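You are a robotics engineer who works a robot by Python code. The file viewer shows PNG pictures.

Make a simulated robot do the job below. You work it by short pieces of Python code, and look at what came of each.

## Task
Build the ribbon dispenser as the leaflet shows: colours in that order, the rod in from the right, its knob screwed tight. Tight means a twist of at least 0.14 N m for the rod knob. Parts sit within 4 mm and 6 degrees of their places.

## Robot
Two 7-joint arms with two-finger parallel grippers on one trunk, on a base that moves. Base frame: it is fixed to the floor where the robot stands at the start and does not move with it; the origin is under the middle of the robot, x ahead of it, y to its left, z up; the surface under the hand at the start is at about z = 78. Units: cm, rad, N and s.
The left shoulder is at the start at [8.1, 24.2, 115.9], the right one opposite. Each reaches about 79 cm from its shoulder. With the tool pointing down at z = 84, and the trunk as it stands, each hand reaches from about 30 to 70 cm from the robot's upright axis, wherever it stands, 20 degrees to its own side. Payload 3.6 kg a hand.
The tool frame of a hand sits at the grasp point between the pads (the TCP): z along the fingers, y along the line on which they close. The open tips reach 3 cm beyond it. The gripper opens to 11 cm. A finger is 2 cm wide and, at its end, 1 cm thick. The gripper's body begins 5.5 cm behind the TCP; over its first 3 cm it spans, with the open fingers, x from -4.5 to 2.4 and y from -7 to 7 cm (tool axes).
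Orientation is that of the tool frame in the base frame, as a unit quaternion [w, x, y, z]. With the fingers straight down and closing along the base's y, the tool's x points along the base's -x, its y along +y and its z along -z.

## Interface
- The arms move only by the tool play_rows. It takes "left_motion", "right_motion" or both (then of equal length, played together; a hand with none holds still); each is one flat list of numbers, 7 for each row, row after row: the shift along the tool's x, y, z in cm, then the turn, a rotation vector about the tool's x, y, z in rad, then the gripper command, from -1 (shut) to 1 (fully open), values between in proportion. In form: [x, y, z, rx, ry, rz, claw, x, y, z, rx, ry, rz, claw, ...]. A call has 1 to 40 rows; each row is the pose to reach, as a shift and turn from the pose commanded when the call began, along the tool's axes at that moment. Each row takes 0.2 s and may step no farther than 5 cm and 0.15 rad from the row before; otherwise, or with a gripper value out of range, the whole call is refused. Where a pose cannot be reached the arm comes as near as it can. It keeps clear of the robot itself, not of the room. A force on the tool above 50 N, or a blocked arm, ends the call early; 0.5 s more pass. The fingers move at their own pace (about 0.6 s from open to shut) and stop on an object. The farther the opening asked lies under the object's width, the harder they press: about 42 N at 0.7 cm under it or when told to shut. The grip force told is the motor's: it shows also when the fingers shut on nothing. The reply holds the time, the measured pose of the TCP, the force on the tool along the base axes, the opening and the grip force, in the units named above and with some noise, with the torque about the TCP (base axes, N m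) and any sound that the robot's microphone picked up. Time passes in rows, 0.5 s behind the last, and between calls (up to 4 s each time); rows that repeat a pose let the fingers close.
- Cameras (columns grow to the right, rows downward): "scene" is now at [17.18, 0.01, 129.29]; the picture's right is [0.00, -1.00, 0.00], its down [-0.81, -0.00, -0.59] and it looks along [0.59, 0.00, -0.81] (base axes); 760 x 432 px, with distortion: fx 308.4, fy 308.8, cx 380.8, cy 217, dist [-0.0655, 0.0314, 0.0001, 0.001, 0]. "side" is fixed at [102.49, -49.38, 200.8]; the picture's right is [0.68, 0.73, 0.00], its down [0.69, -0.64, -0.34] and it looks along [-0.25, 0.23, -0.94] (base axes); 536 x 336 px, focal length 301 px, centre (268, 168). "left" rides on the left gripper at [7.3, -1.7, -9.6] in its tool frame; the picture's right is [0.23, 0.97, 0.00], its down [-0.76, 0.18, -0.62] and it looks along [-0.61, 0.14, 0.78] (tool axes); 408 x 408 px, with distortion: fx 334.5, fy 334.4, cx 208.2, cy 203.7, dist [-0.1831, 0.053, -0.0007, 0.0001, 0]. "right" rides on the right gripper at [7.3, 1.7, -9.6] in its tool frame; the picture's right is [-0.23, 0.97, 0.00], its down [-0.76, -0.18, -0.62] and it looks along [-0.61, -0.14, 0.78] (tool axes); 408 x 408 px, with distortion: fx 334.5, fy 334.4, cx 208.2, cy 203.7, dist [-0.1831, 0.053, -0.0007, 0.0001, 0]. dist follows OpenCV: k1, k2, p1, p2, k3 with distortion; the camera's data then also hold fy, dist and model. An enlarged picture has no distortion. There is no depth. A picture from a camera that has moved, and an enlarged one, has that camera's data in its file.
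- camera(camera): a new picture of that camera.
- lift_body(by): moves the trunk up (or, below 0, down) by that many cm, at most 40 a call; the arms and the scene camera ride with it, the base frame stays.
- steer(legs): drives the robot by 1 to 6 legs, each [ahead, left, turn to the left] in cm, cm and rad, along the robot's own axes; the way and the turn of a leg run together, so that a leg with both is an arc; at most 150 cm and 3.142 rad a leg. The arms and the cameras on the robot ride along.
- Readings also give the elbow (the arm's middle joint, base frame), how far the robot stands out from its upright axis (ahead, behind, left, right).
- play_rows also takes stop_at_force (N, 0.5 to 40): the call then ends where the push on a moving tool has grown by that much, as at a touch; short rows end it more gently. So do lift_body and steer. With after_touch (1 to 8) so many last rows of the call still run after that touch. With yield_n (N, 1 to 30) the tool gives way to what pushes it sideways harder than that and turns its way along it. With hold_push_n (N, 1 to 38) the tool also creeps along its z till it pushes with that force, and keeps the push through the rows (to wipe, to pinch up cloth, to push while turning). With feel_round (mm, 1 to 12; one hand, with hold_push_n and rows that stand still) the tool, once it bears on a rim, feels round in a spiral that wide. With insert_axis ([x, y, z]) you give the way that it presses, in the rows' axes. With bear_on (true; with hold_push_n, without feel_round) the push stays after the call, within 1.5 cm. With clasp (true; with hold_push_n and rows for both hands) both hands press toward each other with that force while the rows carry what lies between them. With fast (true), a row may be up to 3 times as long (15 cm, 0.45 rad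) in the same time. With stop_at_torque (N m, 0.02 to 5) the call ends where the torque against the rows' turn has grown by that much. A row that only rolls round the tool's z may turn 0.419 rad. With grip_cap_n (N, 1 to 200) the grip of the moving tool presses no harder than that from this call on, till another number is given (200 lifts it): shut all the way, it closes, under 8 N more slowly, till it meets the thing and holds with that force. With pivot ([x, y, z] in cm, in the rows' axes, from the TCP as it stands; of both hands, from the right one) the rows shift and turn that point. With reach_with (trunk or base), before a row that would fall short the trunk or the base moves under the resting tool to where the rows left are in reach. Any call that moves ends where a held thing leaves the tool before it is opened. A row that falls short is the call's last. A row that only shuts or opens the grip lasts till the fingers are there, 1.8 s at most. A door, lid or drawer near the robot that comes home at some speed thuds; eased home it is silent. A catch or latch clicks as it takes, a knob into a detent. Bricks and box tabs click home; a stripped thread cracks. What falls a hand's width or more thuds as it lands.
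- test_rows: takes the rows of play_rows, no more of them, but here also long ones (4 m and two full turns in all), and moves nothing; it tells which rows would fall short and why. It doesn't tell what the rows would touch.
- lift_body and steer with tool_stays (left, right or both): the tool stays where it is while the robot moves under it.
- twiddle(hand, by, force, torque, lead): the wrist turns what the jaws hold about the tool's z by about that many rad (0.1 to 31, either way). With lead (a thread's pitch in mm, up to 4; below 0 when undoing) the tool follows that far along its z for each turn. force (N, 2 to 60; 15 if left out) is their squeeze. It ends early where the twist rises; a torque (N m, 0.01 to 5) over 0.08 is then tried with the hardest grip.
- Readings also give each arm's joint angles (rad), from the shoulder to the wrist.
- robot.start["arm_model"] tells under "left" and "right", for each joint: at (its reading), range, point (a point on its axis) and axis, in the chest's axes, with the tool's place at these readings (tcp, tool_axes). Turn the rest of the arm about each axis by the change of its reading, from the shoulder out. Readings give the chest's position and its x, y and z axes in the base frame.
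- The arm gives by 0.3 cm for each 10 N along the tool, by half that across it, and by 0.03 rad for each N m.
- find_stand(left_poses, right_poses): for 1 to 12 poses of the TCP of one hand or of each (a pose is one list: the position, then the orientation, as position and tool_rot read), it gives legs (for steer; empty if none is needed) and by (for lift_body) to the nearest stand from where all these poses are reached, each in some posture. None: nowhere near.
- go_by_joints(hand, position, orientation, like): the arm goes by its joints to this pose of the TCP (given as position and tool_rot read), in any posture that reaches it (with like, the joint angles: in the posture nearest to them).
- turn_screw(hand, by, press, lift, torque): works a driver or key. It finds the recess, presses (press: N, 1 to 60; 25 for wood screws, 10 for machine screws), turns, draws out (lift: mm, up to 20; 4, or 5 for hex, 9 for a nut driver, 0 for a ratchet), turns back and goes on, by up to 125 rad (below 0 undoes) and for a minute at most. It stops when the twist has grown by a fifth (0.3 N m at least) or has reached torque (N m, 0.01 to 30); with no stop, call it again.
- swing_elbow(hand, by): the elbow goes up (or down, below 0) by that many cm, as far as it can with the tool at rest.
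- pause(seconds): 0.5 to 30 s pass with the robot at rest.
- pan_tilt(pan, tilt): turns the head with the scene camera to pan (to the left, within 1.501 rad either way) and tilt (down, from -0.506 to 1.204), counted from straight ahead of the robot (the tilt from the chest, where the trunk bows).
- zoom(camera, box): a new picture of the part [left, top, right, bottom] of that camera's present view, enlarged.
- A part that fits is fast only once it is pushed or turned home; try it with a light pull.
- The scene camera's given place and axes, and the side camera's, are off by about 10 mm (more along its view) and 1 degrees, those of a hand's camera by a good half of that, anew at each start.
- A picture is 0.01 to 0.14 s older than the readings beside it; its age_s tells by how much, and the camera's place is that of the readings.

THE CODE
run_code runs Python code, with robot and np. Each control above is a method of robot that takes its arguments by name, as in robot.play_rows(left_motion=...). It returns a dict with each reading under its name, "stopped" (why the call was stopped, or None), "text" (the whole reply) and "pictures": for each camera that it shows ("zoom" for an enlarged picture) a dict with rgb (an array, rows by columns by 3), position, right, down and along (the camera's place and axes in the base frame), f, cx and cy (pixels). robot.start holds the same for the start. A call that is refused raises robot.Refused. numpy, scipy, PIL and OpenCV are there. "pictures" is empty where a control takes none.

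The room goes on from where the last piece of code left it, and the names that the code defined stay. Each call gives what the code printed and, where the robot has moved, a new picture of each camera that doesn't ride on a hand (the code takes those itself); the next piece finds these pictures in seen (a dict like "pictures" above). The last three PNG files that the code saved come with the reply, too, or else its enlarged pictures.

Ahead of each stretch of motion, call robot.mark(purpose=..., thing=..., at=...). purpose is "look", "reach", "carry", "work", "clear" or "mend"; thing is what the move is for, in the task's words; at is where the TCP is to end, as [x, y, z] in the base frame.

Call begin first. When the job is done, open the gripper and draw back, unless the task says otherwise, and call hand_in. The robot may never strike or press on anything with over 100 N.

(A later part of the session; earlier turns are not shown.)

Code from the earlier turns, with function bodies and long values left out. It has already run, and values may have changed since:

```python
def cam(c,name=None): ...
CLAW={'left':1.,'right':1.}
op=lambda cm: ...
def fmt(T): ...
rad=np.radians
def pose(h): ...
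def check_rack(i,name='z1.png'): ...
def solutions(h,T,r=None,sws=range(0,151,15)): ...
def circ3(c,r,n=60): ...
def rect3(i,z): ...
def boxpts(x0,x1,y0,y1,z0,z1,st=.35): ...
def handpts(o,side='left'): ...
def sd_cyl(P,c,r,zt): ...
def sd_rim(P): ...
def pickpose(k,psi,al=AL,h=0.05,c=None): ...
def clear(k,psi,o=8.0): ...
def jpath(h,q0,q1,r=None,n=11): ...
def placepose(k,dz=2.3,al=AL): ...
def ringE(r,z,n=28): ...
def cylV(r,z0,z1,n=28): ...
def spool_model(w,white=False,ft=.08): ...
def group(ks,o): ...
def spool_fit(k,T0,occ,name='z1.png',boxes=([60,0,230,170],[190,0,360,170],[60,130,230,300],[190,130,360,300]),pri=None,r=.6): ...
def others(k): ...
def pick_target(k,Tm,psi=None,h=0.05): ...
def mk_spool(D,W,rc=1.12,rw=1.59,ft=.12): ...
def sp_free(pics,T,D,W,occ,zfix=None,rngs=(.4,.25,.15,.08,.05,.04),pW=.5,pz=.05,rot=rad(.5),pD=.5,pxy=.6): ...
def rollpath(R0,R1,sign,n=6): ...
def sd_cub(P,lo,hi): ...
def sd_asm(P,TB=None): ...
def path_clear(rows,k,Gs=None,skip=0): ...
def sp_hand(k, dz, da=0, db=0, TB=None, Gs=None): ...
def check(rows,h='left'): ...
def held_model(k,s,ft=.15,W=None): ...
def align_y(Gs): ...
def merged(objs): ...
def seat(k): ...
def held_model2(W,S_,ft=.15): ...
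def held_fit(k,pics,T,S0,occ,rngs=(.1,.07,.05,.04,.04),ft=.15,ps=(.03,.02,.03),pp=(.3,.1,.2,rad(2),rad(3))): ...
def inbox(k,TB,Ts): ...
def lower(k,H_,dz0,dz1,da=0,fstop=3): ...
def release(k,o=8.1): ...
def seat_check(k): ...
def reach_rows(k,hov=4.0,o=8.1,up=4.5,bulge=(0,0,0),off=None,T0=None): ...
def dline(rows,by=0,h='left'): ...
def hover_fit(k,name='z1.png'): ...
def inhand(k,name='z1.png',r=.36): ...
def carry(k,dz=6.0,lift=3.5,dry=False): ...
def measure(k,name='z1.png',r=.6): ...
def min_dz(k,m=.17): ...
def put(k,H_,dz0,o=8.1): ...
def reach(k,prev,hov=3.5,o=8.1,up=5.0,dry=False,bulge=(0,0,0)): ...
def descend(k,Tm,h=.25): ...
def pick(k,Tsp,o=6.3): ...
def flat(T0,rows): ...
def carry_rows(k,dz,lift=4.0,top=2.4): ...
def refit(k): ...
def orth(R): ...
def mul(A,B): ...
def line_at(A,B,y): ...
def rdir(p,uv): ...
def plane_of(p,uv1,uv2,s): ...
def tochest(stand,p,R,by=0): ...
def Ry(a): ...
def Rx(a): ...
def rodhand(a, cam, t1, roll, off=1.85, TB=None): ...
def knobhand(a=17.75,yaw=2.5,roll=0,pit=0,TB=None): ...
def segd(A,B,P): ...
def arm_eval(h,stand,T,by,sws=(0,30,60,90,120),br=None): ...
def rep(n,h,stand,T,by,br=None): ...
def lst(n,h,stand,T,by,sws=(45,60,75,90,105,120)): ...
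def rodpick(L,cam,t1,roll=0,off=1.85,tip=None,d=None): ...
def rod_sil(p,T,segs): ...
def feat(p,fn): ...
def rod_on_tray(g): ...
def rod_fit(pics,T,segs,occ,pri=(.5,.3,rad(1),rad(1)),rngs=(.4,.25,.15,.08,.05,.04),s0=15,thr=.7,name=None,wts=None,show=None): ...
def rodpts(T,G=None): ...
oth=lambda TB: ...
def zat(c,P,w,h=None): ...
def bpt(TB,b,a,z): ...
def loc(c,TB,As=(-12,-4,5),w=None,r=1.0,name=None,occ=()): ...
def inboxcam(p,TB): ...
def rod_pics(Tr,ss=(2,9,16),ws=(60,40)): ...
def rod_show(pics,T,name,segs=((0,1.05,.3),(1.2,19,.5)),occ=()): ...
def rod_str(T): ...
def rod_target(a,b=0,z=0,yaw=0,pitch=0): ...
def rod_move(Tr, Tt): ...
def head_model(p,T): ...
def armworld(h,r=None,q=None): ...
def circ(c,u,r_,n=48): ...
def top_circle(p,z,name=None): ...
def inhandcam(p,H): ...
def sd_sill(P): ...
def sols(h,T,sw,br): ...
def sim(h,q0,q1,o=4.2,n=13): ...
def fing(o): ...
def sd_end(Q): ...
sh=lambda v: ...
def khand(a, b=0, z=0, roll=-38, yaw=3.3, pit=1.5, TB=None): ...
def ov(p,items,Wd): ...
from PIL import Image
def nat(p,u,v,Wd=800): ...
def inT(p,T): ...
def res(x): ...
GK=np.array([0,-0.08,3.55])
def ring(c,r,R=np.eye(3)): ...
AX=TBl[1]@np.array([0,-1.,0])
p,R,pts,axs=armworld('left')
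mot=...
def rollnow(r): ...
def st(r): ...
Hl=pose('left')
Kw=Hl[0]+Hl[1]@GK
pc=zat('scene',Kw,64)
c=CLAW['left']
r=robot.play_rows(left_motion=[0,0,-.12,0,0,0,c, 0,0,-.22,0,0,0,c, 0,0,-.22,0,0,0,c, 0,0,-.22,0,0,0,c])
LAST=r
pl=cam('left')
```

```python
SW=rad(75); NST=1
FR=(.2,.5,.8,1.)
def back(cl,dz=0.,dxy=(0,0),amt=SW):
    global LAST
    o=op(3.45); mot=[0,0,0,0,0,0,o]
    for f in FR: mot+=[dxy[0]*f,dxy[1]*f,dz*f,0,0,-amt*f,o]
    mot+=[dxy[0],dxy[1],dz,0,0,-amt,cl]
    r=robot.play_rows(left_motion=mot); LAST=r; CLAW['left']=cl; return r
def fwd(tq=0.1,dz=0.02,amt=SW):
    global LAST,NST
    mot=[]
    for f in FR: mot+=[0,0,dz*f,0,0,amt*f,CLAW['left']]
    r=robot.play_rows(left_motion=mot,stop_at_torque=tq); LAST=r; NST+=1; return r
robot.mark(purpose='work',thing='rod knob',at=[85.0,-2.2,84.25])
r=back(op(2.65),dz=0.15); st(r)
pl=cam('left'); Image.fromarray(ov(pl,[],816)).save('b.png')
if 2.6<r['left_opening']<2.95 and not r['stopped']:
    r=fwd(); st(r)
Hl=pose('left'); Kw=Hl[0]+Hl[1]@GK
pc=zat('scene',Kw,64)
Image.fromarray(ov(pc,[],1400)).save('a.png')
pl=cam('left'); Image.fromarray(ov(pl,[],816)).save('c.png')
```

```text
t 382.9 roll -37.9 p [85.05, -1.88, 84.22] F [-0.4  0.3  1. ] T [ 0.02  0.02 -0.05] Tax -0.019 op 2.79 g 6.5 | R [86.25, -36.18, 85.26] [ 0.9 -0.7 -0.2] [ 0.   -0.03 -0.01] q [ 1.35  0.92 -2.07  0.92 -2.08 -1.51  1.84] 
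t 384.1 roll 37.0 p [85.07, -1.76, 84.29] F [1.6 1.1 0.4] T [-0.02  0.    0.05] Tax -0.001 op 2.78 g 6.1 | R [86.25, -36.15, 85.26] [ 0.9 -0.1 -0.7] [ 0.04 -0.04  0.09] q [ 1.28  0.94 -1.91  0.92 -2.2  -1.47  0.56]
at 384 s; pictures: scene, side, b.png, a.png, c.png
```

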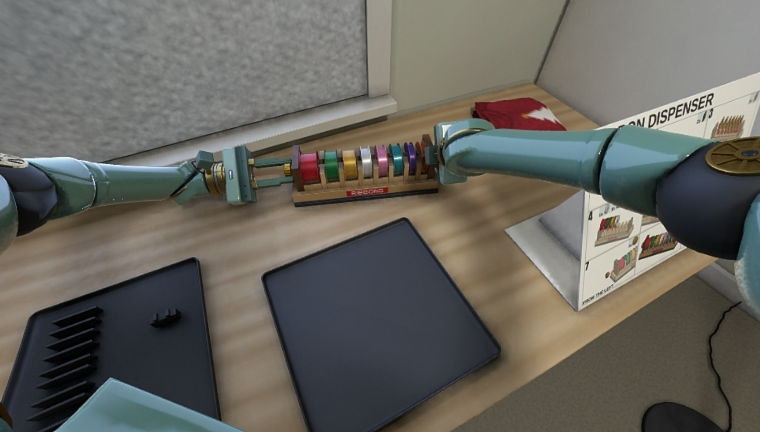

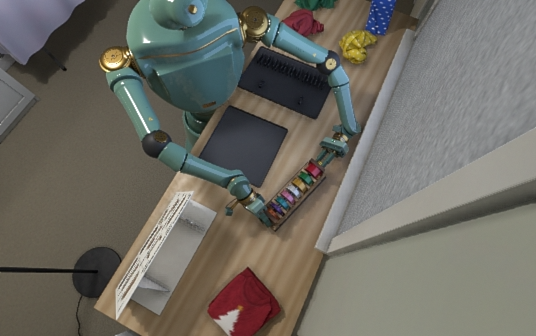

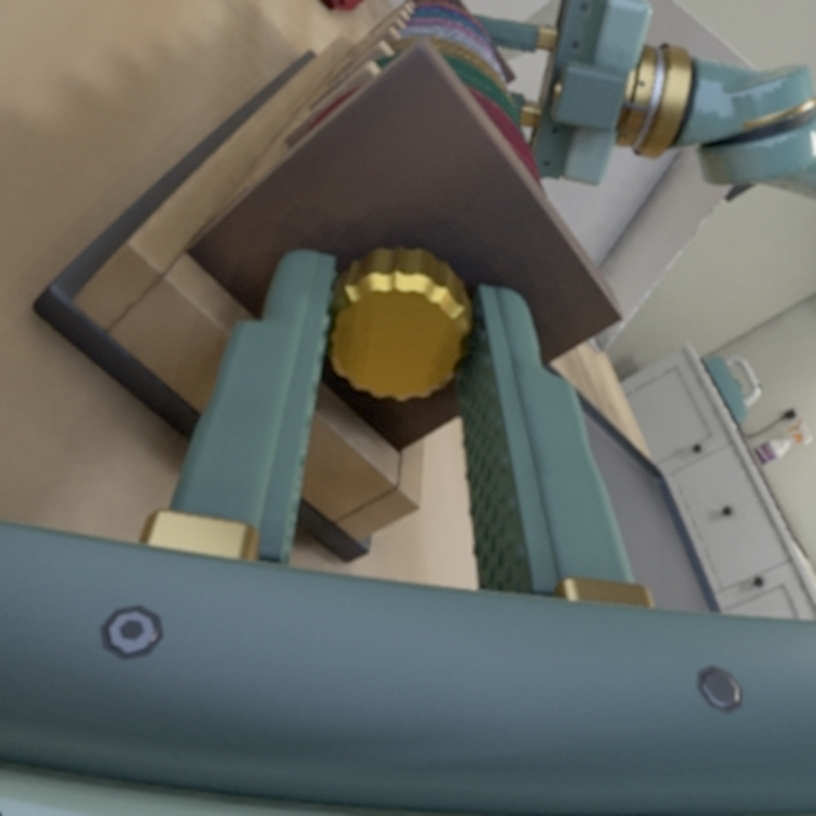

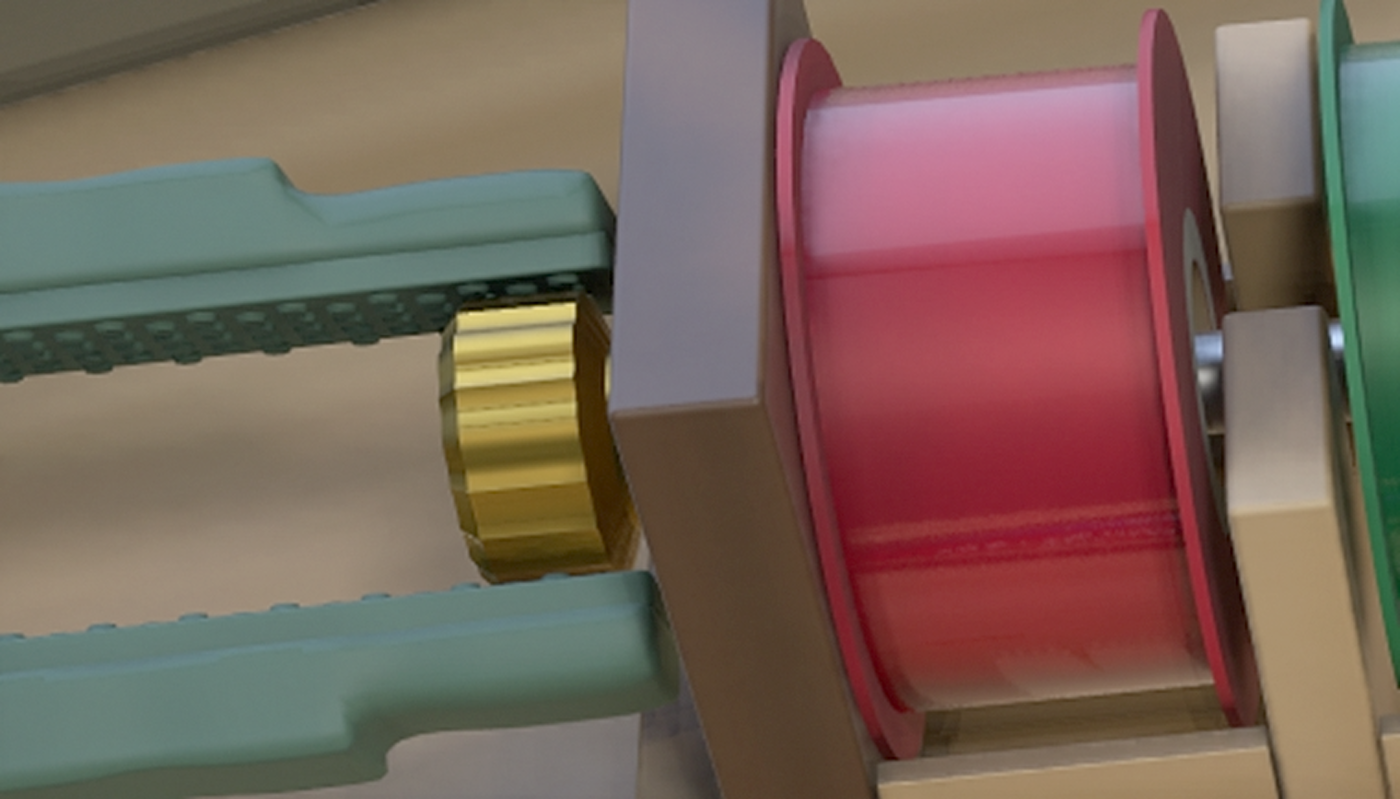

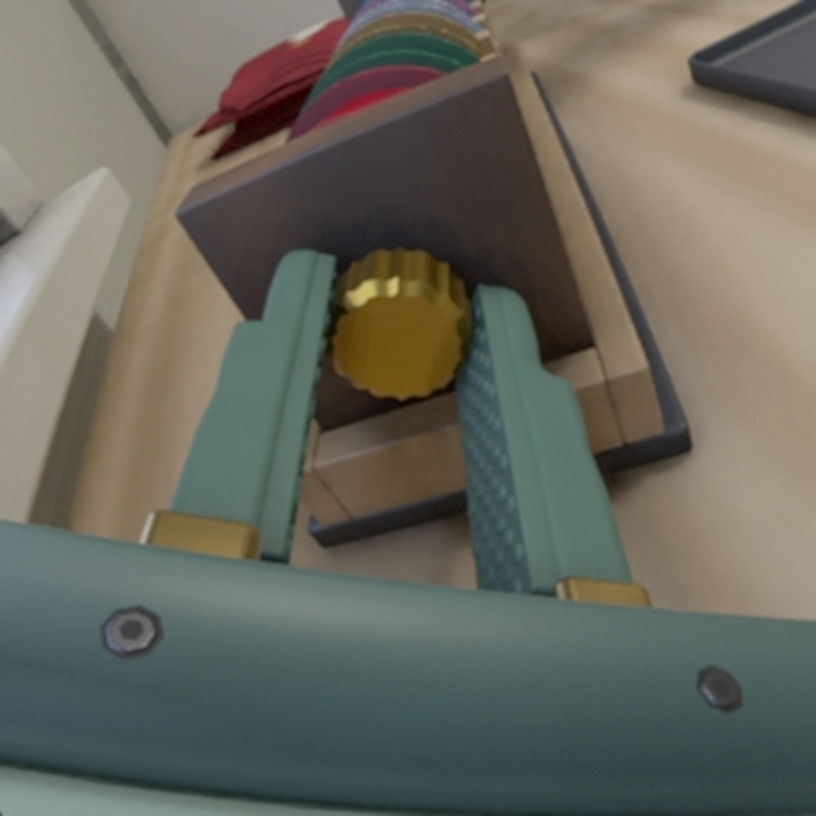

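```python
KW0=Kw.copy(); PC=[zat('scene',KW0,48)]
def run(n,cl=2.65):
    for i in range(n):
        r=back(op(cl))
        if r['stopped'] or not 2.6<r['left_opening']<2.95 or np.linalg.norm(r['left_ft_force'])>6: st(r); return r
        r=fwd(); print(NST,end=' '); st(r)
        if r['stopped'] or np.linalg.norm(r['left_ft_force'])>6 or np.linalg.norm(r['right_ft_force'])>5 or np.array(r['left_torque'])@AX<-.07: return r
    return r
r=run(5)
PC.append(zat('scene',KW0,48))
Image.fromarray(np.vstack([ov(p,[],1200) for p in PC[-2:]])).save('a.png')
pl=cam('left'); Image.fromarray(ov(pl,[],816)).save('c.png')
```

```text
3 t 387.2 roll 37.2 p [85.22, -1.81, 84.21] F [2.5 0.1 1.3] T [ 0.02  0.04 -0.04] Tax -0.039 op 2.78 g 8.1 | R [86.24, -36.15, 85.28] [ 0.6  0.1 -0.1] [ 0.02 -0.03  0.05] q [ 1.29  0.93 -1.92  0.92 -2.19 -1.48  0.56] 
4 t 390.7 roll 37.2 p [85.08, -1.83, 84.27] F [2.9 0.8 0.2] T [0.   0.05 0.01] Tax -0.050 op 2.78 g 4.7 | R [86.27, -36.15, 85.25] [-0.4 -0.3  0.2] [ 0.02 -0.01  0.1 ] q [ 1.29  0.93 -1.94  0.92 -2.18 -1.48  0.55] 
5 t 394.5 roll 37.4 p [85.09, -1.93, 84.19] F [ 2.2  2.1 -0.1] T [0.01 0.02 0.03] Tax -0.019 op 2.78 g 7.8 | R [86.25, -36.18, 85.26] [ 0.5 -0.6  0.5] [ 0.04 -0.01  0.04] q [ 1.3   0.93 -1.95  0.92 -2.17 -1.48  0.55] 
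6 t 398.6 roll 37.2 p [85.17, -1.89, 84.19] F [1.  0.3 1.3] T [-0.04  0.01  0.04] Tax -0.012 op 2.78 g 8.0 | R [86.25, -36.18, 85.23] [ 0.6 -2.1 -0.1] [-0.01  0.    0.11] q [ 1.31  0.92 -1.97  0.91 -2.15 -1.49  0.56] 
7 t 402.3 roll 37.1 p [85.05, -1.96, 84.23] F [1.8 0.4 0.4] T [-0.02  0.05  0.03] Tax -0.051 op 2.8 g 4.9 | R [86.24, -36.15, 85.27] [ 0.6 -0.4  0. ] [ 0.04 -0.02  0.08] q [ 1.29  0.93 -1.92  0.92 -2.19 -1.47  0.56]
at 402 s; pictures: scene, side, a.png, c.png
```

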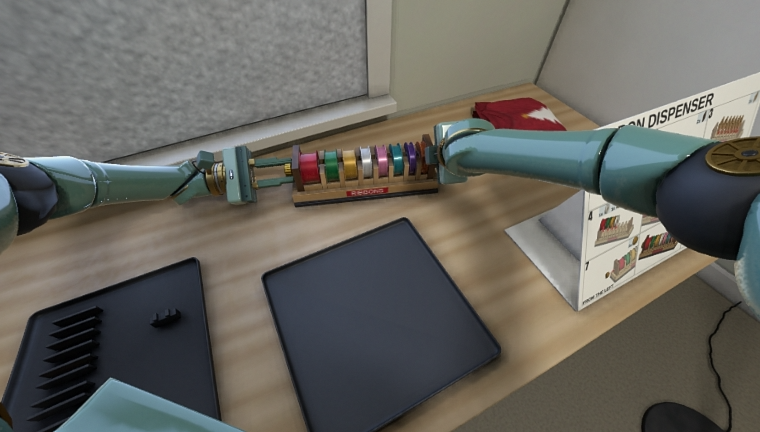

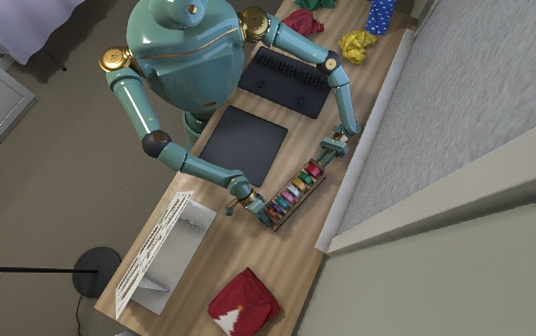

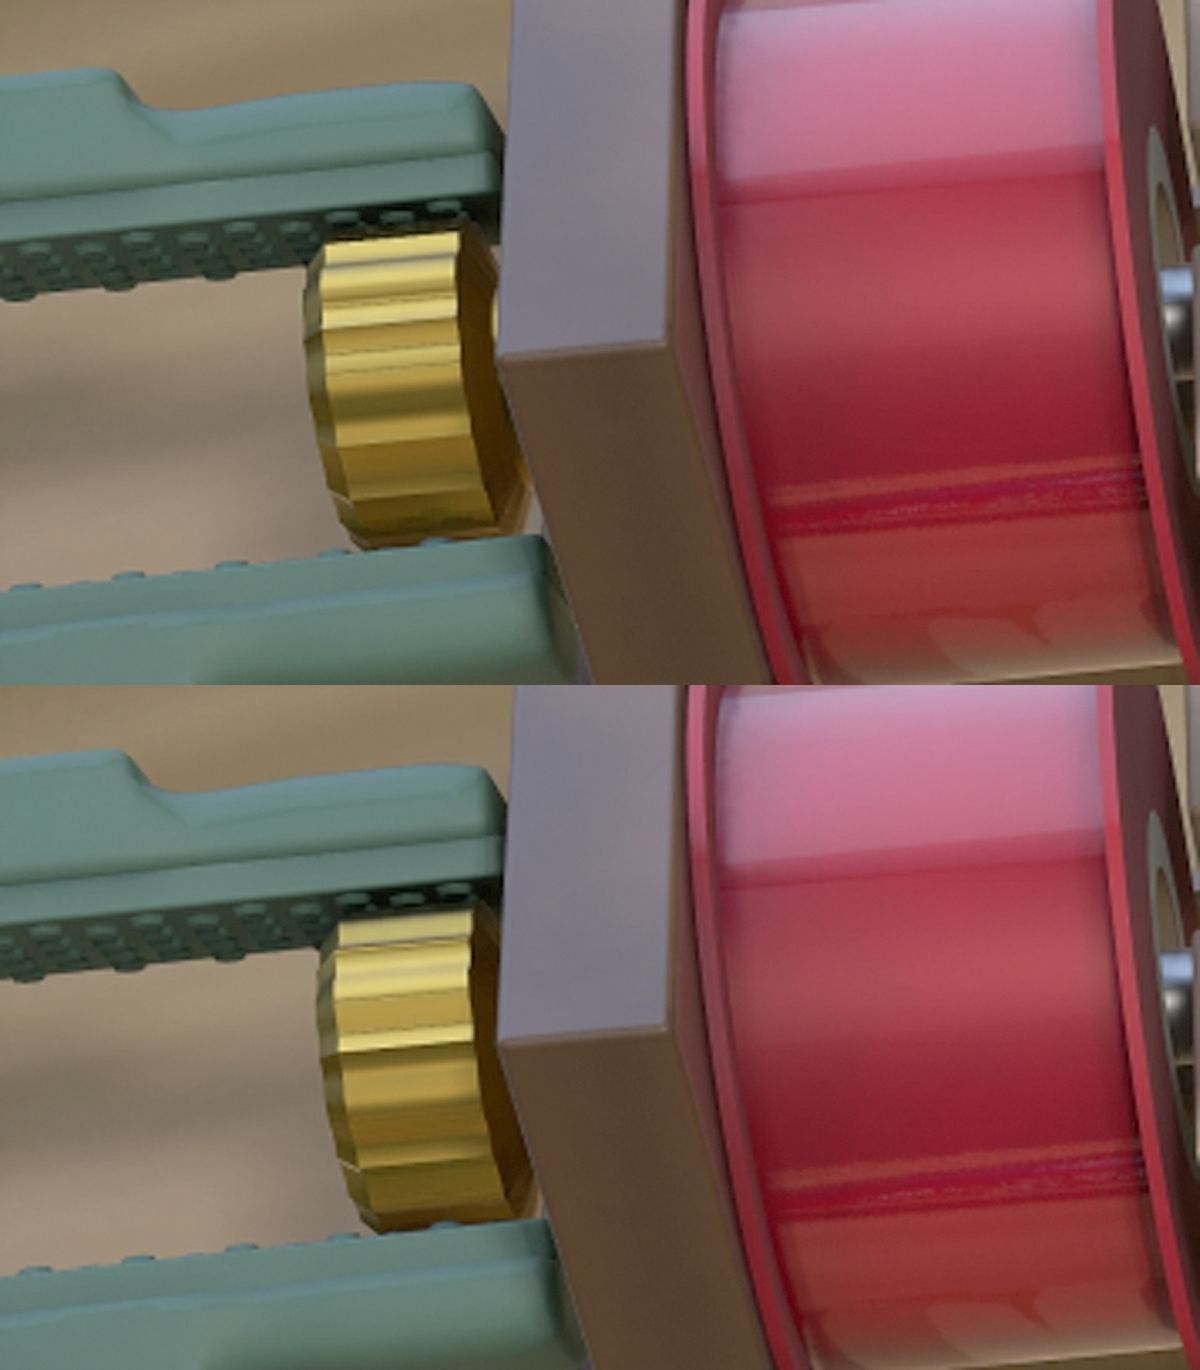

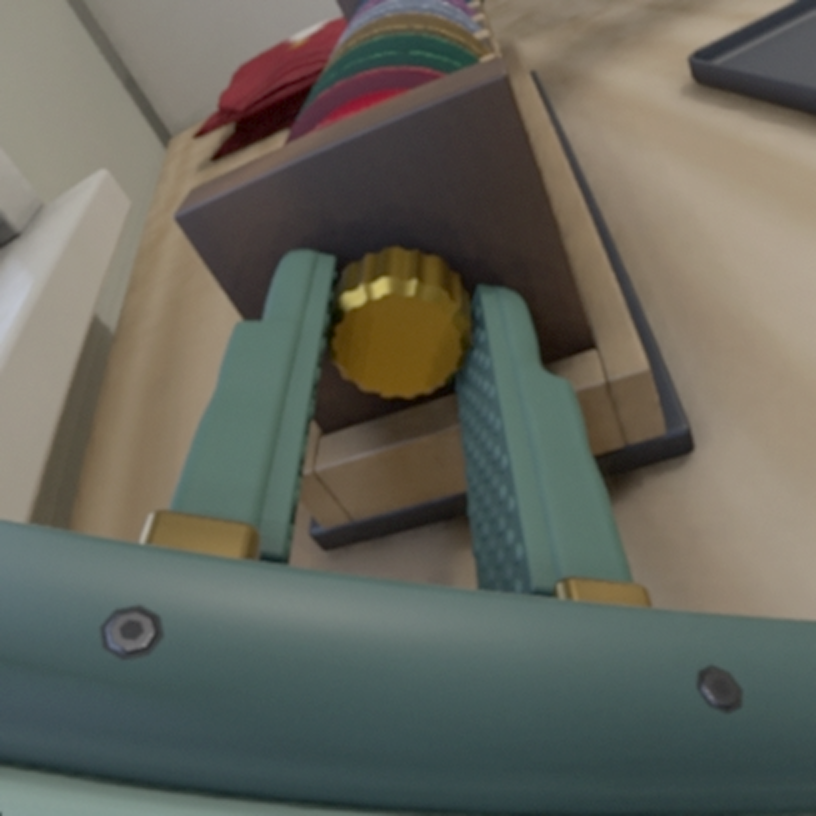

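```python
r=run(7)
PC.append(zat('scene',KW0,48))
Image.fromarray(np.vstack([ov(p,[],1200) for p in PC[-2:]])).save('a.png')
ps=zat('side',KW0,40); Image.fromarray(ov(ps,[],1000)).save('b.png')
```

```text
8 t 406.2 roll 37.4 p [85.16, -1.91, 84.24] F [3.9 0.9 2.6] T [0.   0.07 0.  ] Tax -0.070 op 2.75 g 7.6 | R [86.26, -36.15, 85.26] [ 0.5 -1.   0.8] [ 0.03 -0.02  0.06] q [ 1.3   0.94 -1.94  0.93 -2.18 -1.47  0.55] 
9 t 410.5 roll 37.4 p [85.1, -1.92, 84.2] F [3.2 0.1 1.5] T [ 0.    0.04 -0.02] Tax -0.040 op 2.76 g 7.8 | R [86.24, -36.15, 85.27] [ 0.2 -0.1 -0.2] [-0.01 -0.06  0.  ] q [ 1.28  0.94 -1.9   0.93 -2.21 -1.46  0.56] 
10 t 413.9 roll 37.2 p [85.09, -1.98, 84.21] F [0.9 1.1 1. ] T [-0.05  0.02 -0.02] Tax -0.023 op 2.8 g 5.2 | R [86.24, -36.15, 85.27] [ 0.3 -0.4  0.6] [ 0.03 -0.03  0.05] q [ 1.28  0.94 -1.91  0.93 -2.2  -1.46  0.56] 
11 t 417.9 roll 37.1 p [85.14, -2.01, 84.16] F [1.9 0.4 0.2] T [ 0.05  0.   -0.01] Tax 0.003 op 2.78 g 8.2 | R [86.24, -36.15, 85.26] [-0.1 -0.7 -0.3] [-0.02 -0.05  0.06] q [ 1.3   0.94 -1.93  0.94 -2.2  -1.46  0.55] 
12 t 421.2 roll 37.2 p [85.08, -2.02, 84.22] F [ 2.5 -0.9  0.6] T [-0.01  0.02 -0.01] Tax -0.021 op 2.77 g 7.9 | R [86.24, -36.15, 85.26] [-0.7  0.4 -0.1] [ 0.05 -0.01  0.1 ] q [ 1.3   0.94 -1.94  0.93 -2.18 -1.46  0.55] 
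13 t 424.5 roll 37.4 p [85.06, -1.98, 84.15] F [ 2.2 -0.1  0.3] T [ 0.05  0.02 -0.01] Tax -0.017 op 2.79 g 4.9 | R [86.25, -36.16, 85.25] [ 1.  -0.3 -0.3] [ 0.07 -0.06  0.02] q [ 1.28  0.94 -1.89  0.92 -2.22 -1.46  0.56] 
14 t 428.4 roll 37.2 p [85.23, -2.04, 84.1] F [ 1.8  0.2 -0.5] T [ 0.02  0.01 -0.03] Tax -0.009 op 2.79 g 7.6 | R [86.25, -36.17, 85.26] [-0.4 -1.4  0.3] [ 0.   -0.01  0.08] q [ 1.29  0.94 -1.91  0.94 -2.21 -1.45  0.56]
at 428 s; pictures: scene, side, a.png, b.png
```

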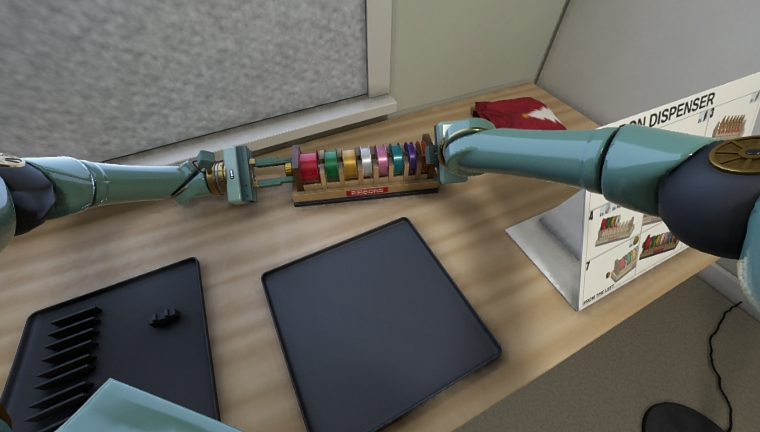

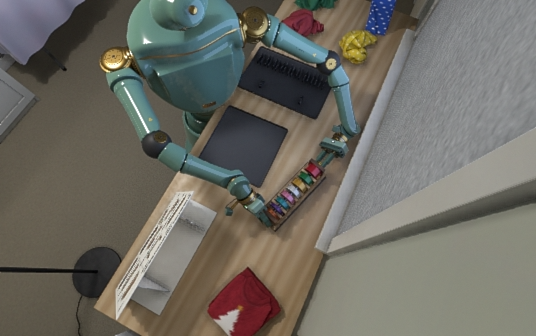

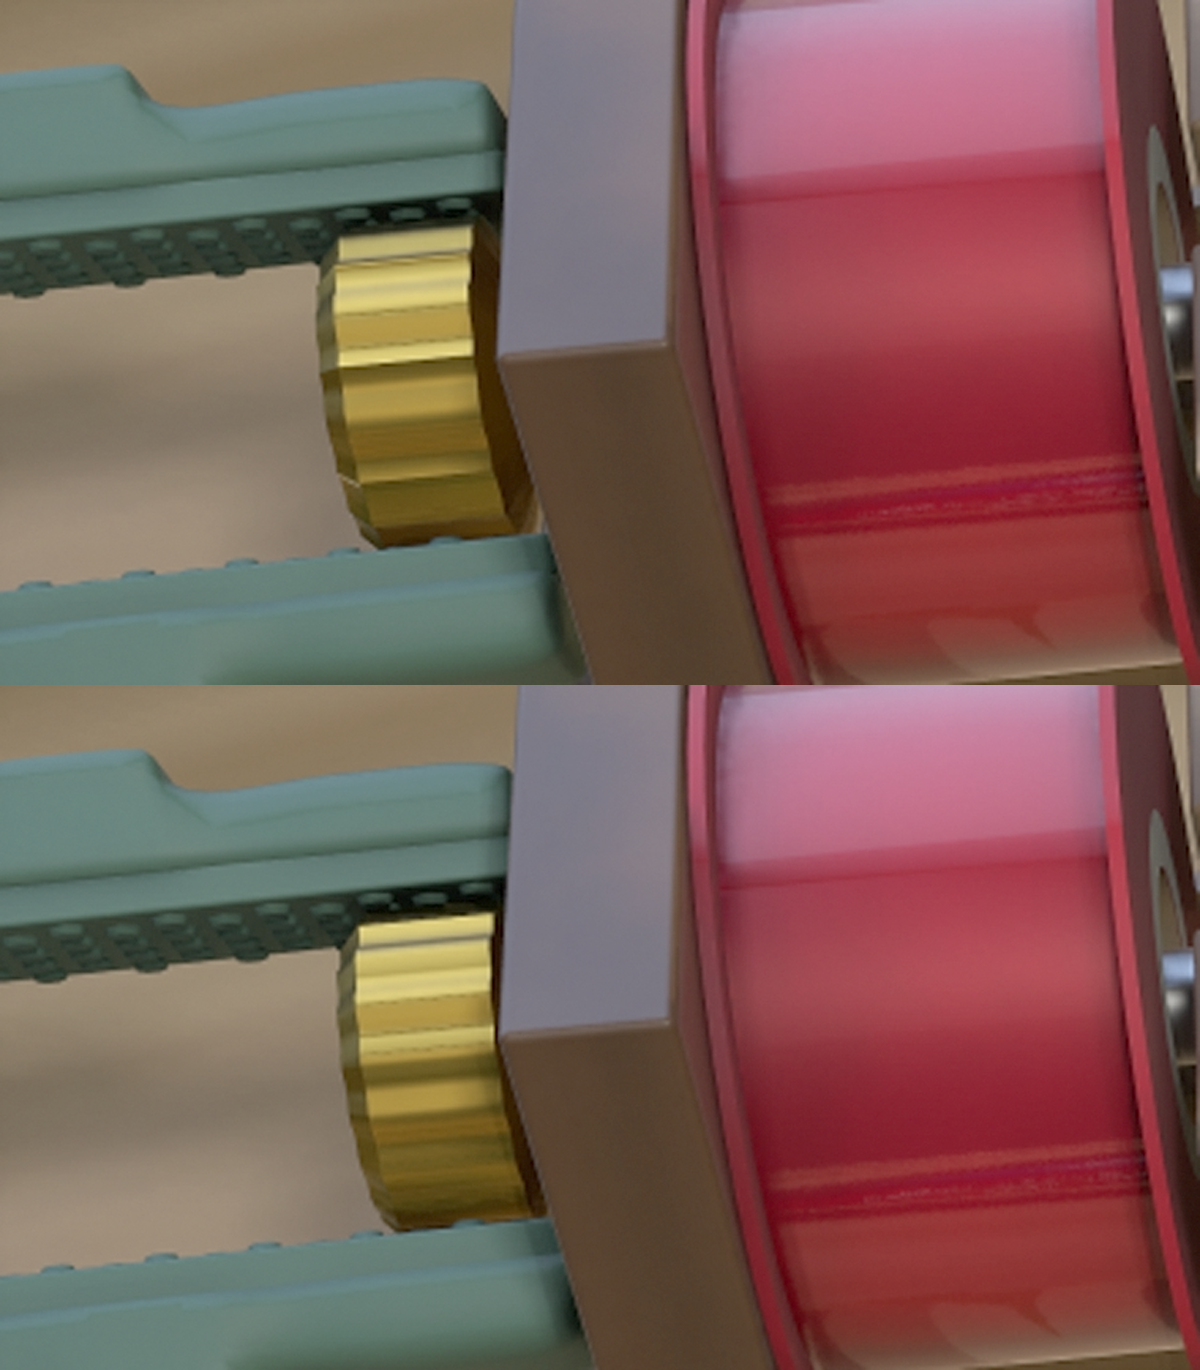

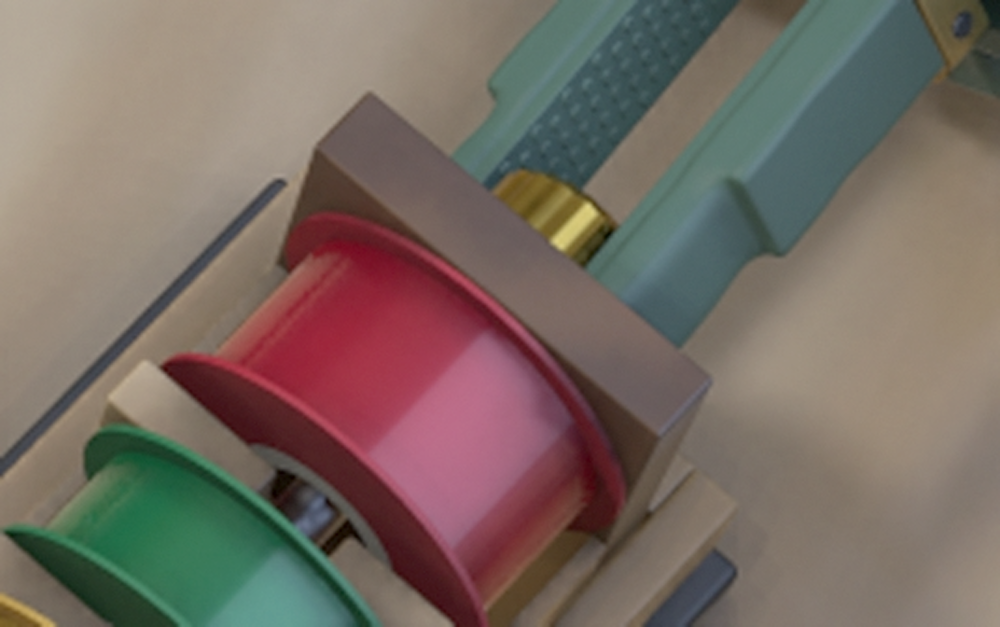

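```python
Hr=pose('right'); dR=Hr[1].T@(-AX)*0.25; print(dR)
o=op(3.45); cl=op(2.65); cr=CLAW['right']
ml=[0,0,0,0,0,0,o]; mr=[0,0,0,0,0,0,cr]
for f in FR: ml+=[0,0,-0.05*f,0,0,-SW*f,o]; mr+=[*map(float,dR*f),0,0,0,cr]
ml+=[0,0,-0.05,0,0,-SW,cl]; mr+=[*map(float,dR),0,0,0,cr]
r=robot.play_rows(left_motion=ml,right_motion=mr); LAST=r; st(r)
if not r['stopped'] and np.linalg.norm(r['right_ft_force'])<8:
    r=fwd(); print(NST,end=' '); st(r)
PC.append(zat('scene',KW0,48))
Image.fromarray(np.vstack([ov(p,[],1200) for p in PC[-2:]])).save('a.png')
Hr=pose('right'); hd=Hr[0]+Hr[1]@np.array([0,0,2.])
Image.fromarray(ov(zat('side',hd,40),[],1000)).save('b.png')
Image.fromarray(ov(zat('right',hd,200),[],900)).save('c.png')
```

```text
[-0.25 -0.   -0.01]
t 430.6 roll -38.1 p [84.98, -2.03, 84.12] F [-0.2 -0.3 -0.6] T [-0.05 -0.06  0.  ] Tax 0.057 op 2.8 g 5.5 | R [86.19, -35.88, 85.31] [0.7 0.  0.3] [-0.05  0.01 -0.06] q [ 1.35  0.92 -2.07  0.92 -2.07 -1.51  1.84] 
15 t 432.3 roll 37.2 p [85.18, -2.03, 84.24] F [2.1 0.6 2.7] T [ 0.03 -0.01 -0.07] Tax 0.012 op 2.73 g 8.4 | R [86.18, -35.88, 85.32] [-0.1  0.  -0.8] [-0.02 -0.03  0.05] q [ 1.29  0.94 -1.91  0.93 -2.2  -1.46  0.56]
at 432 s; pictures: scene, side, a.png, b.png, c.png
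```

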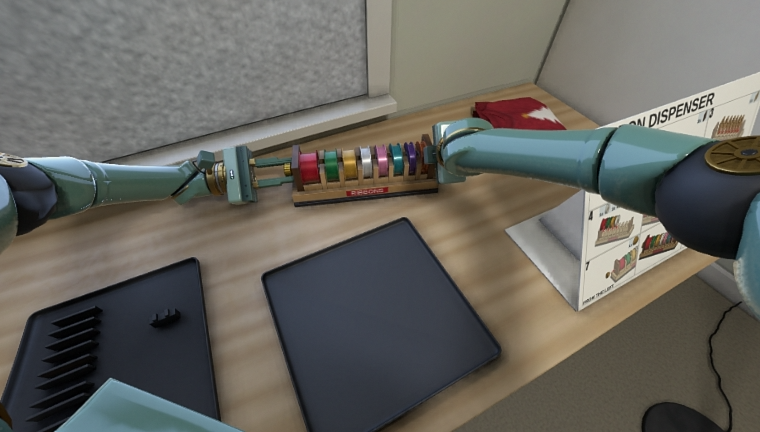

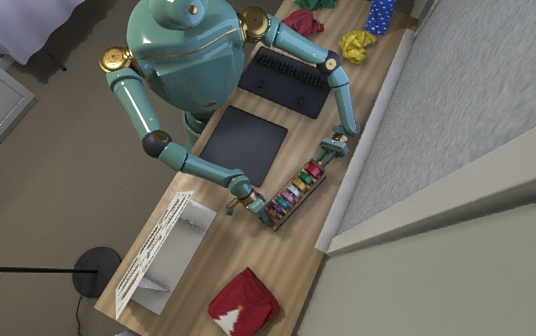

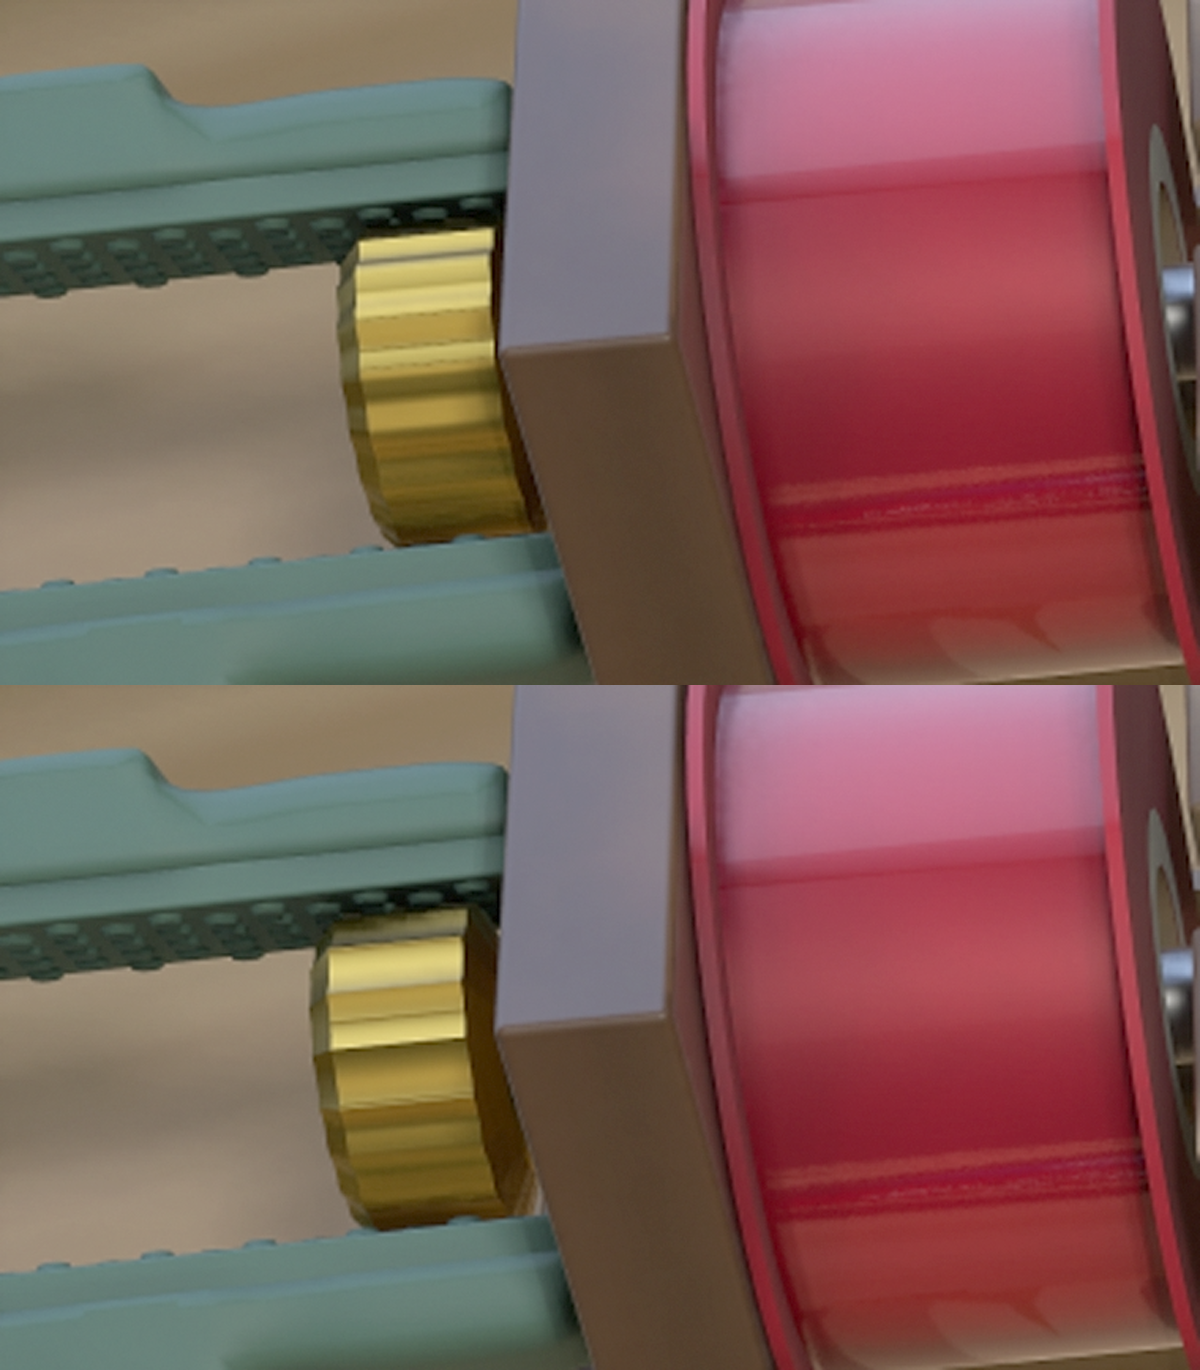

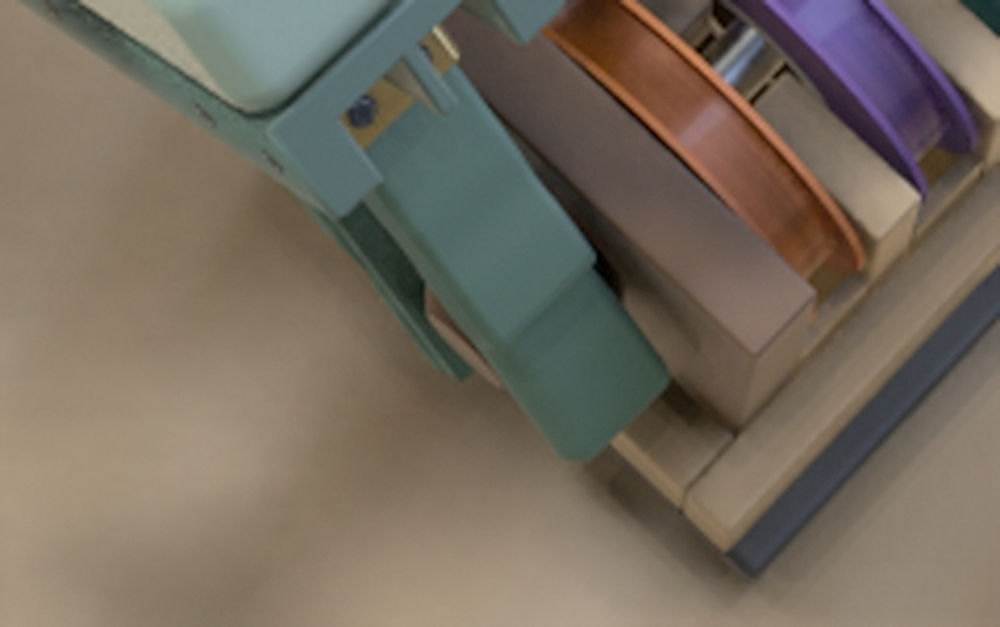

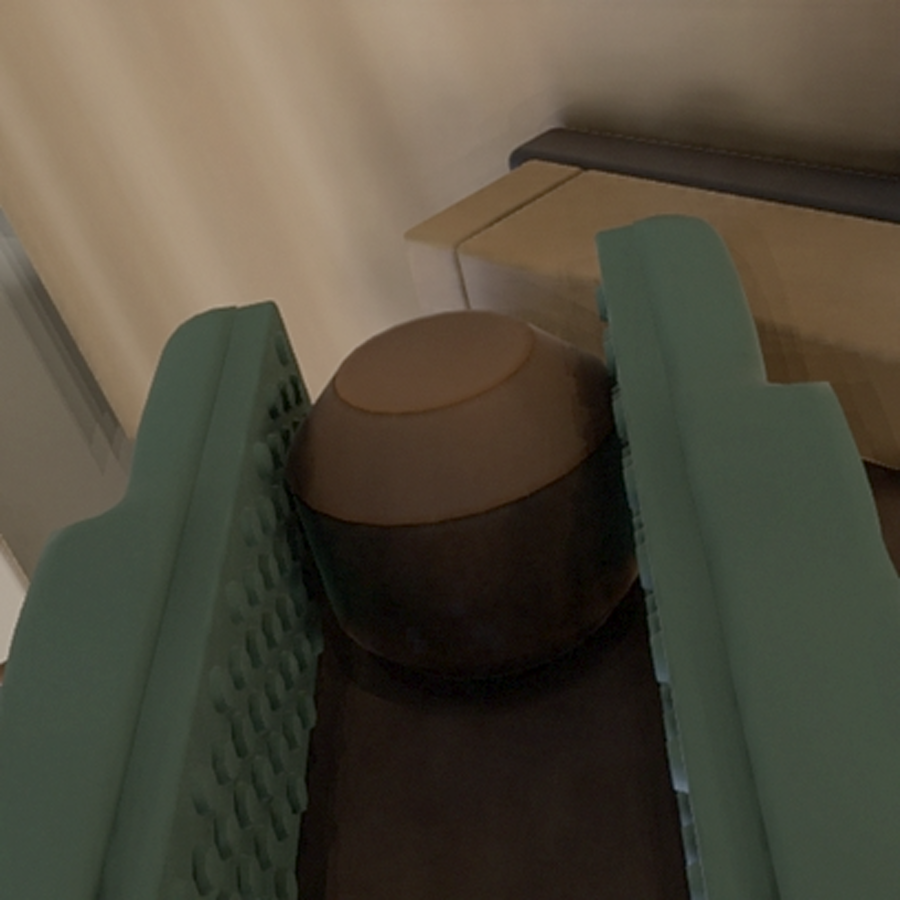

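```python
def run(n,cl=2.65,dzb=0.):
    for i in range(n):
        r=back(op(cl),dz=dzb)
        if r['stopped'] or not 2.6<r['left_opening']<2.95 or np.linalg.norm(r['left_ft_force'])>6: st(r); return r
        r=fwd(); print(NST,end=' '); st(r)
        if r['stopped'] or np.linalg.norm(r['left_ft_force'])>6 or np.linalg.norm(r['right_ft_force'])>5 or np.array(r['left_torque'])@AX<-.08: return r
    return r
r=run(8,dzb=-0.02)
PC.append(zat('scene',KW0,48))
Image.fromarray(np.vstack([ov(p,[],1200) for p in PC[-2:]])).save('a.png')
```

```text
16 t 435.7 roll 37.3 p [85.18, -2.07, 84.25] F [ 1.1  0.4 -0.4] T [-0.01  0.04  0.01] Tax -0.041 op 2.82 g 5.0 | R [86.18, -35.9, 85.3] [ 0.3 -0.3  0. ] [0.   0.01 0.12] q [ 1.3   0.94 -1.92  0.93 -2.2  -1.47  0.56] 
17 t 439.0 roll 37.2 p [85.09, -1.98, 84.19] F [1.1 0.8 0.7] T [-0.04  0.03  0.02] Tax -0.032 op 2.78 g 8.0 | R [86.18, -35.9, 85.31] [ 0.  -0.2 -0.3] [ 0.06 -0.01  0.1 ] q [ 1.3   0.94 -1.94  0.94 -2.18 -1.46  0.55] 
18 t 442.9 roll 37.0 p [85.08, -2.0, 84.2] F [5.3 1.  0.6] T [-0.01  0.05  0.13] Tax -0.051 op 2.77 g 8.2 | R [86.19, -35.9, 85.29] [ 0.3 -0.8 -0.6] [ 0.06 -0.01  0.09] q [ 1.31  0.94 -1.96  0.94 -2.17 -1.47  0.55] 
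19 t 446.5 roll 37.2 p [85.16, -1.95, 84.2] F [ 1.9 -0.6  2.2] T [-0.01  0.01 -0.03] Tax -0.011 op 2.75 g 5.1 | R [86.18, -35.89, 85.32] [ 0.7 -0.1 -0.3] [ 0.01 -0.06  0.01] q [ 1.29  0.94 -1.91  0.94 -2.2  -1.46  0.55] 
20 t 450.7 roll 37.1 p [85.1, -2.07, 84.32] F [ 1.6 -0.6  2.4] T [-0.04  0.07  0.02] Tax -0.072 op 2.77 g 7.1 | R [86.2, -35.9, 85.31] [ 1.5 -0.6  0.1] [-0.02 -0.09  0.  ] q [ 1.29  0.93 -1.92  0.92 -2.2  -1.47  0.56] 
21 t 454.5 roll 37.2 p [85.16, -2.12, 84.19] F [2.7 0.5 1.4] T [-0.01  0.01 -0.01] Tax -0.011 op 2.81 g 5.2 | R [86.19, -35.89, 85.31] [ 0.  -0.3  0.7] [ 0.01 -0.06 -0.01] q [ 1.3   0.94 -1.93  0.93 -2.18 -1.47  0.55] 
22 t 458.1 roll -30.7 p [85.0, -2.07, 84.35] F [1.2 0.2 1.6] T [-0.06 -0.07 -0.02] Tax 0.066 op 2.82 g 9.4 | R [86.17, -35.89, 85.32] [ 0.5 -0.2 -0.9] [-0.13  0.08  0.06] q [ 1.34  0.92 -2.02  0.93 -2.11 -1.49  1.72] stopped in row 2 (left hand): the torque grew by the amount asked; the commanded pose is now the measured one
at 458 s; pictures: scene, side, a.png
```

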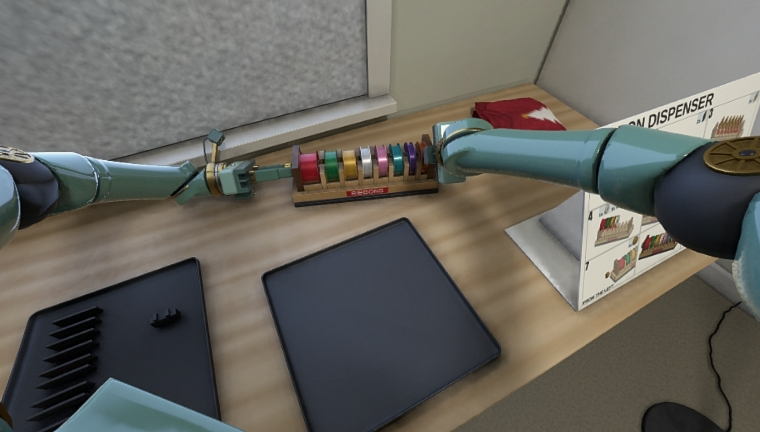

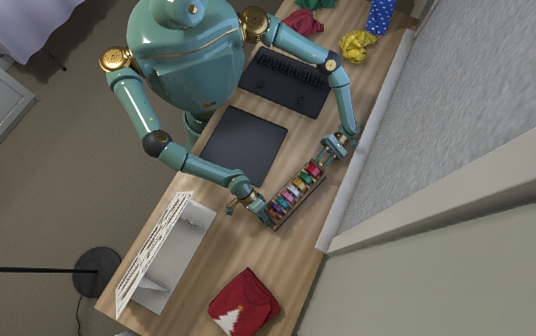

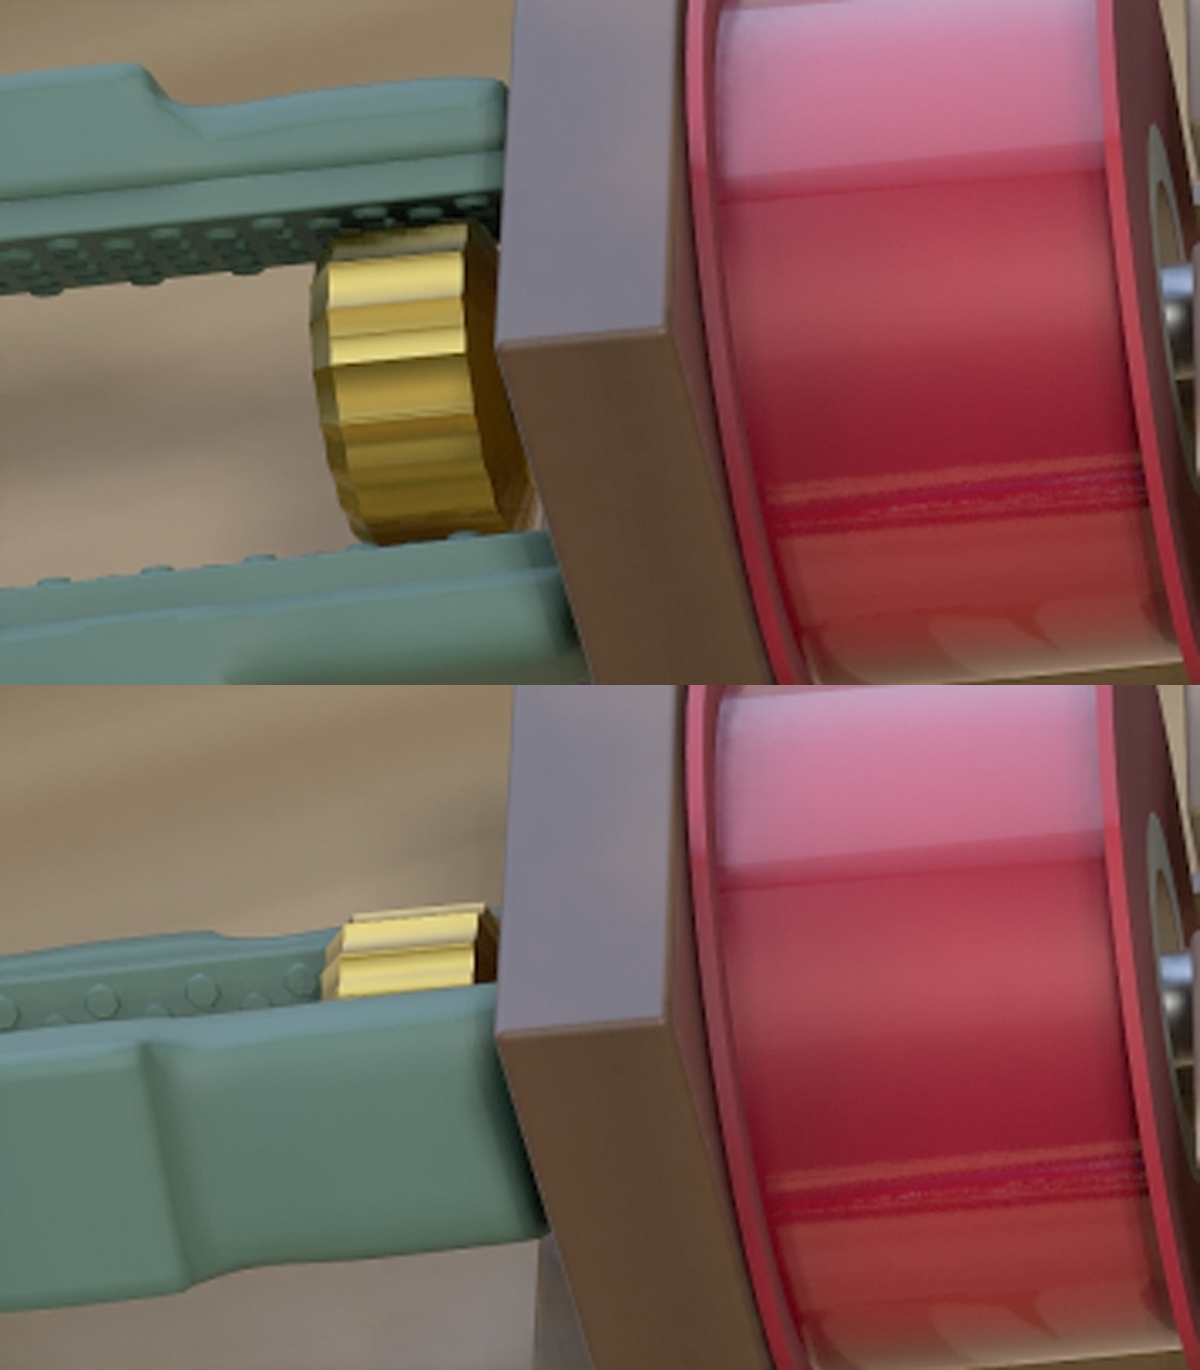

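```python
amt=rad(37-rollnow(LAST)); n=8
mot=[]
for k in range(n): mot+=[0,0,0,0,0,amt*(k+1)/n,CLAW['left']]
r=robot.play_rows(left_motion=mot,stop_at_torque=0.19); LAST=r; st(r)
PC.append(zat('scene',KW0,48))
Image.fromarray(np.vstack([ov(p,[],1200) for p in (PC[-3],PC[-1])])).save('a.png')
```

```text
t 460.9 roll 36.8 p [85.01, -2.06, 84.3] F [ 2.2 -0.2  1.2] T [-0.03  0.07  0.01] Tax -0.072 op 2.79 g 8.5 | R [86.24, -35.9, 85.33] [ 0.1 -0.2  0. ] [-0.06 -0.07  0.12] q [ 1.27  0.94 -1.88  0.92 -2.22 -1.47  0.58]
at 461 s; pictures: scene, side, a.png
```

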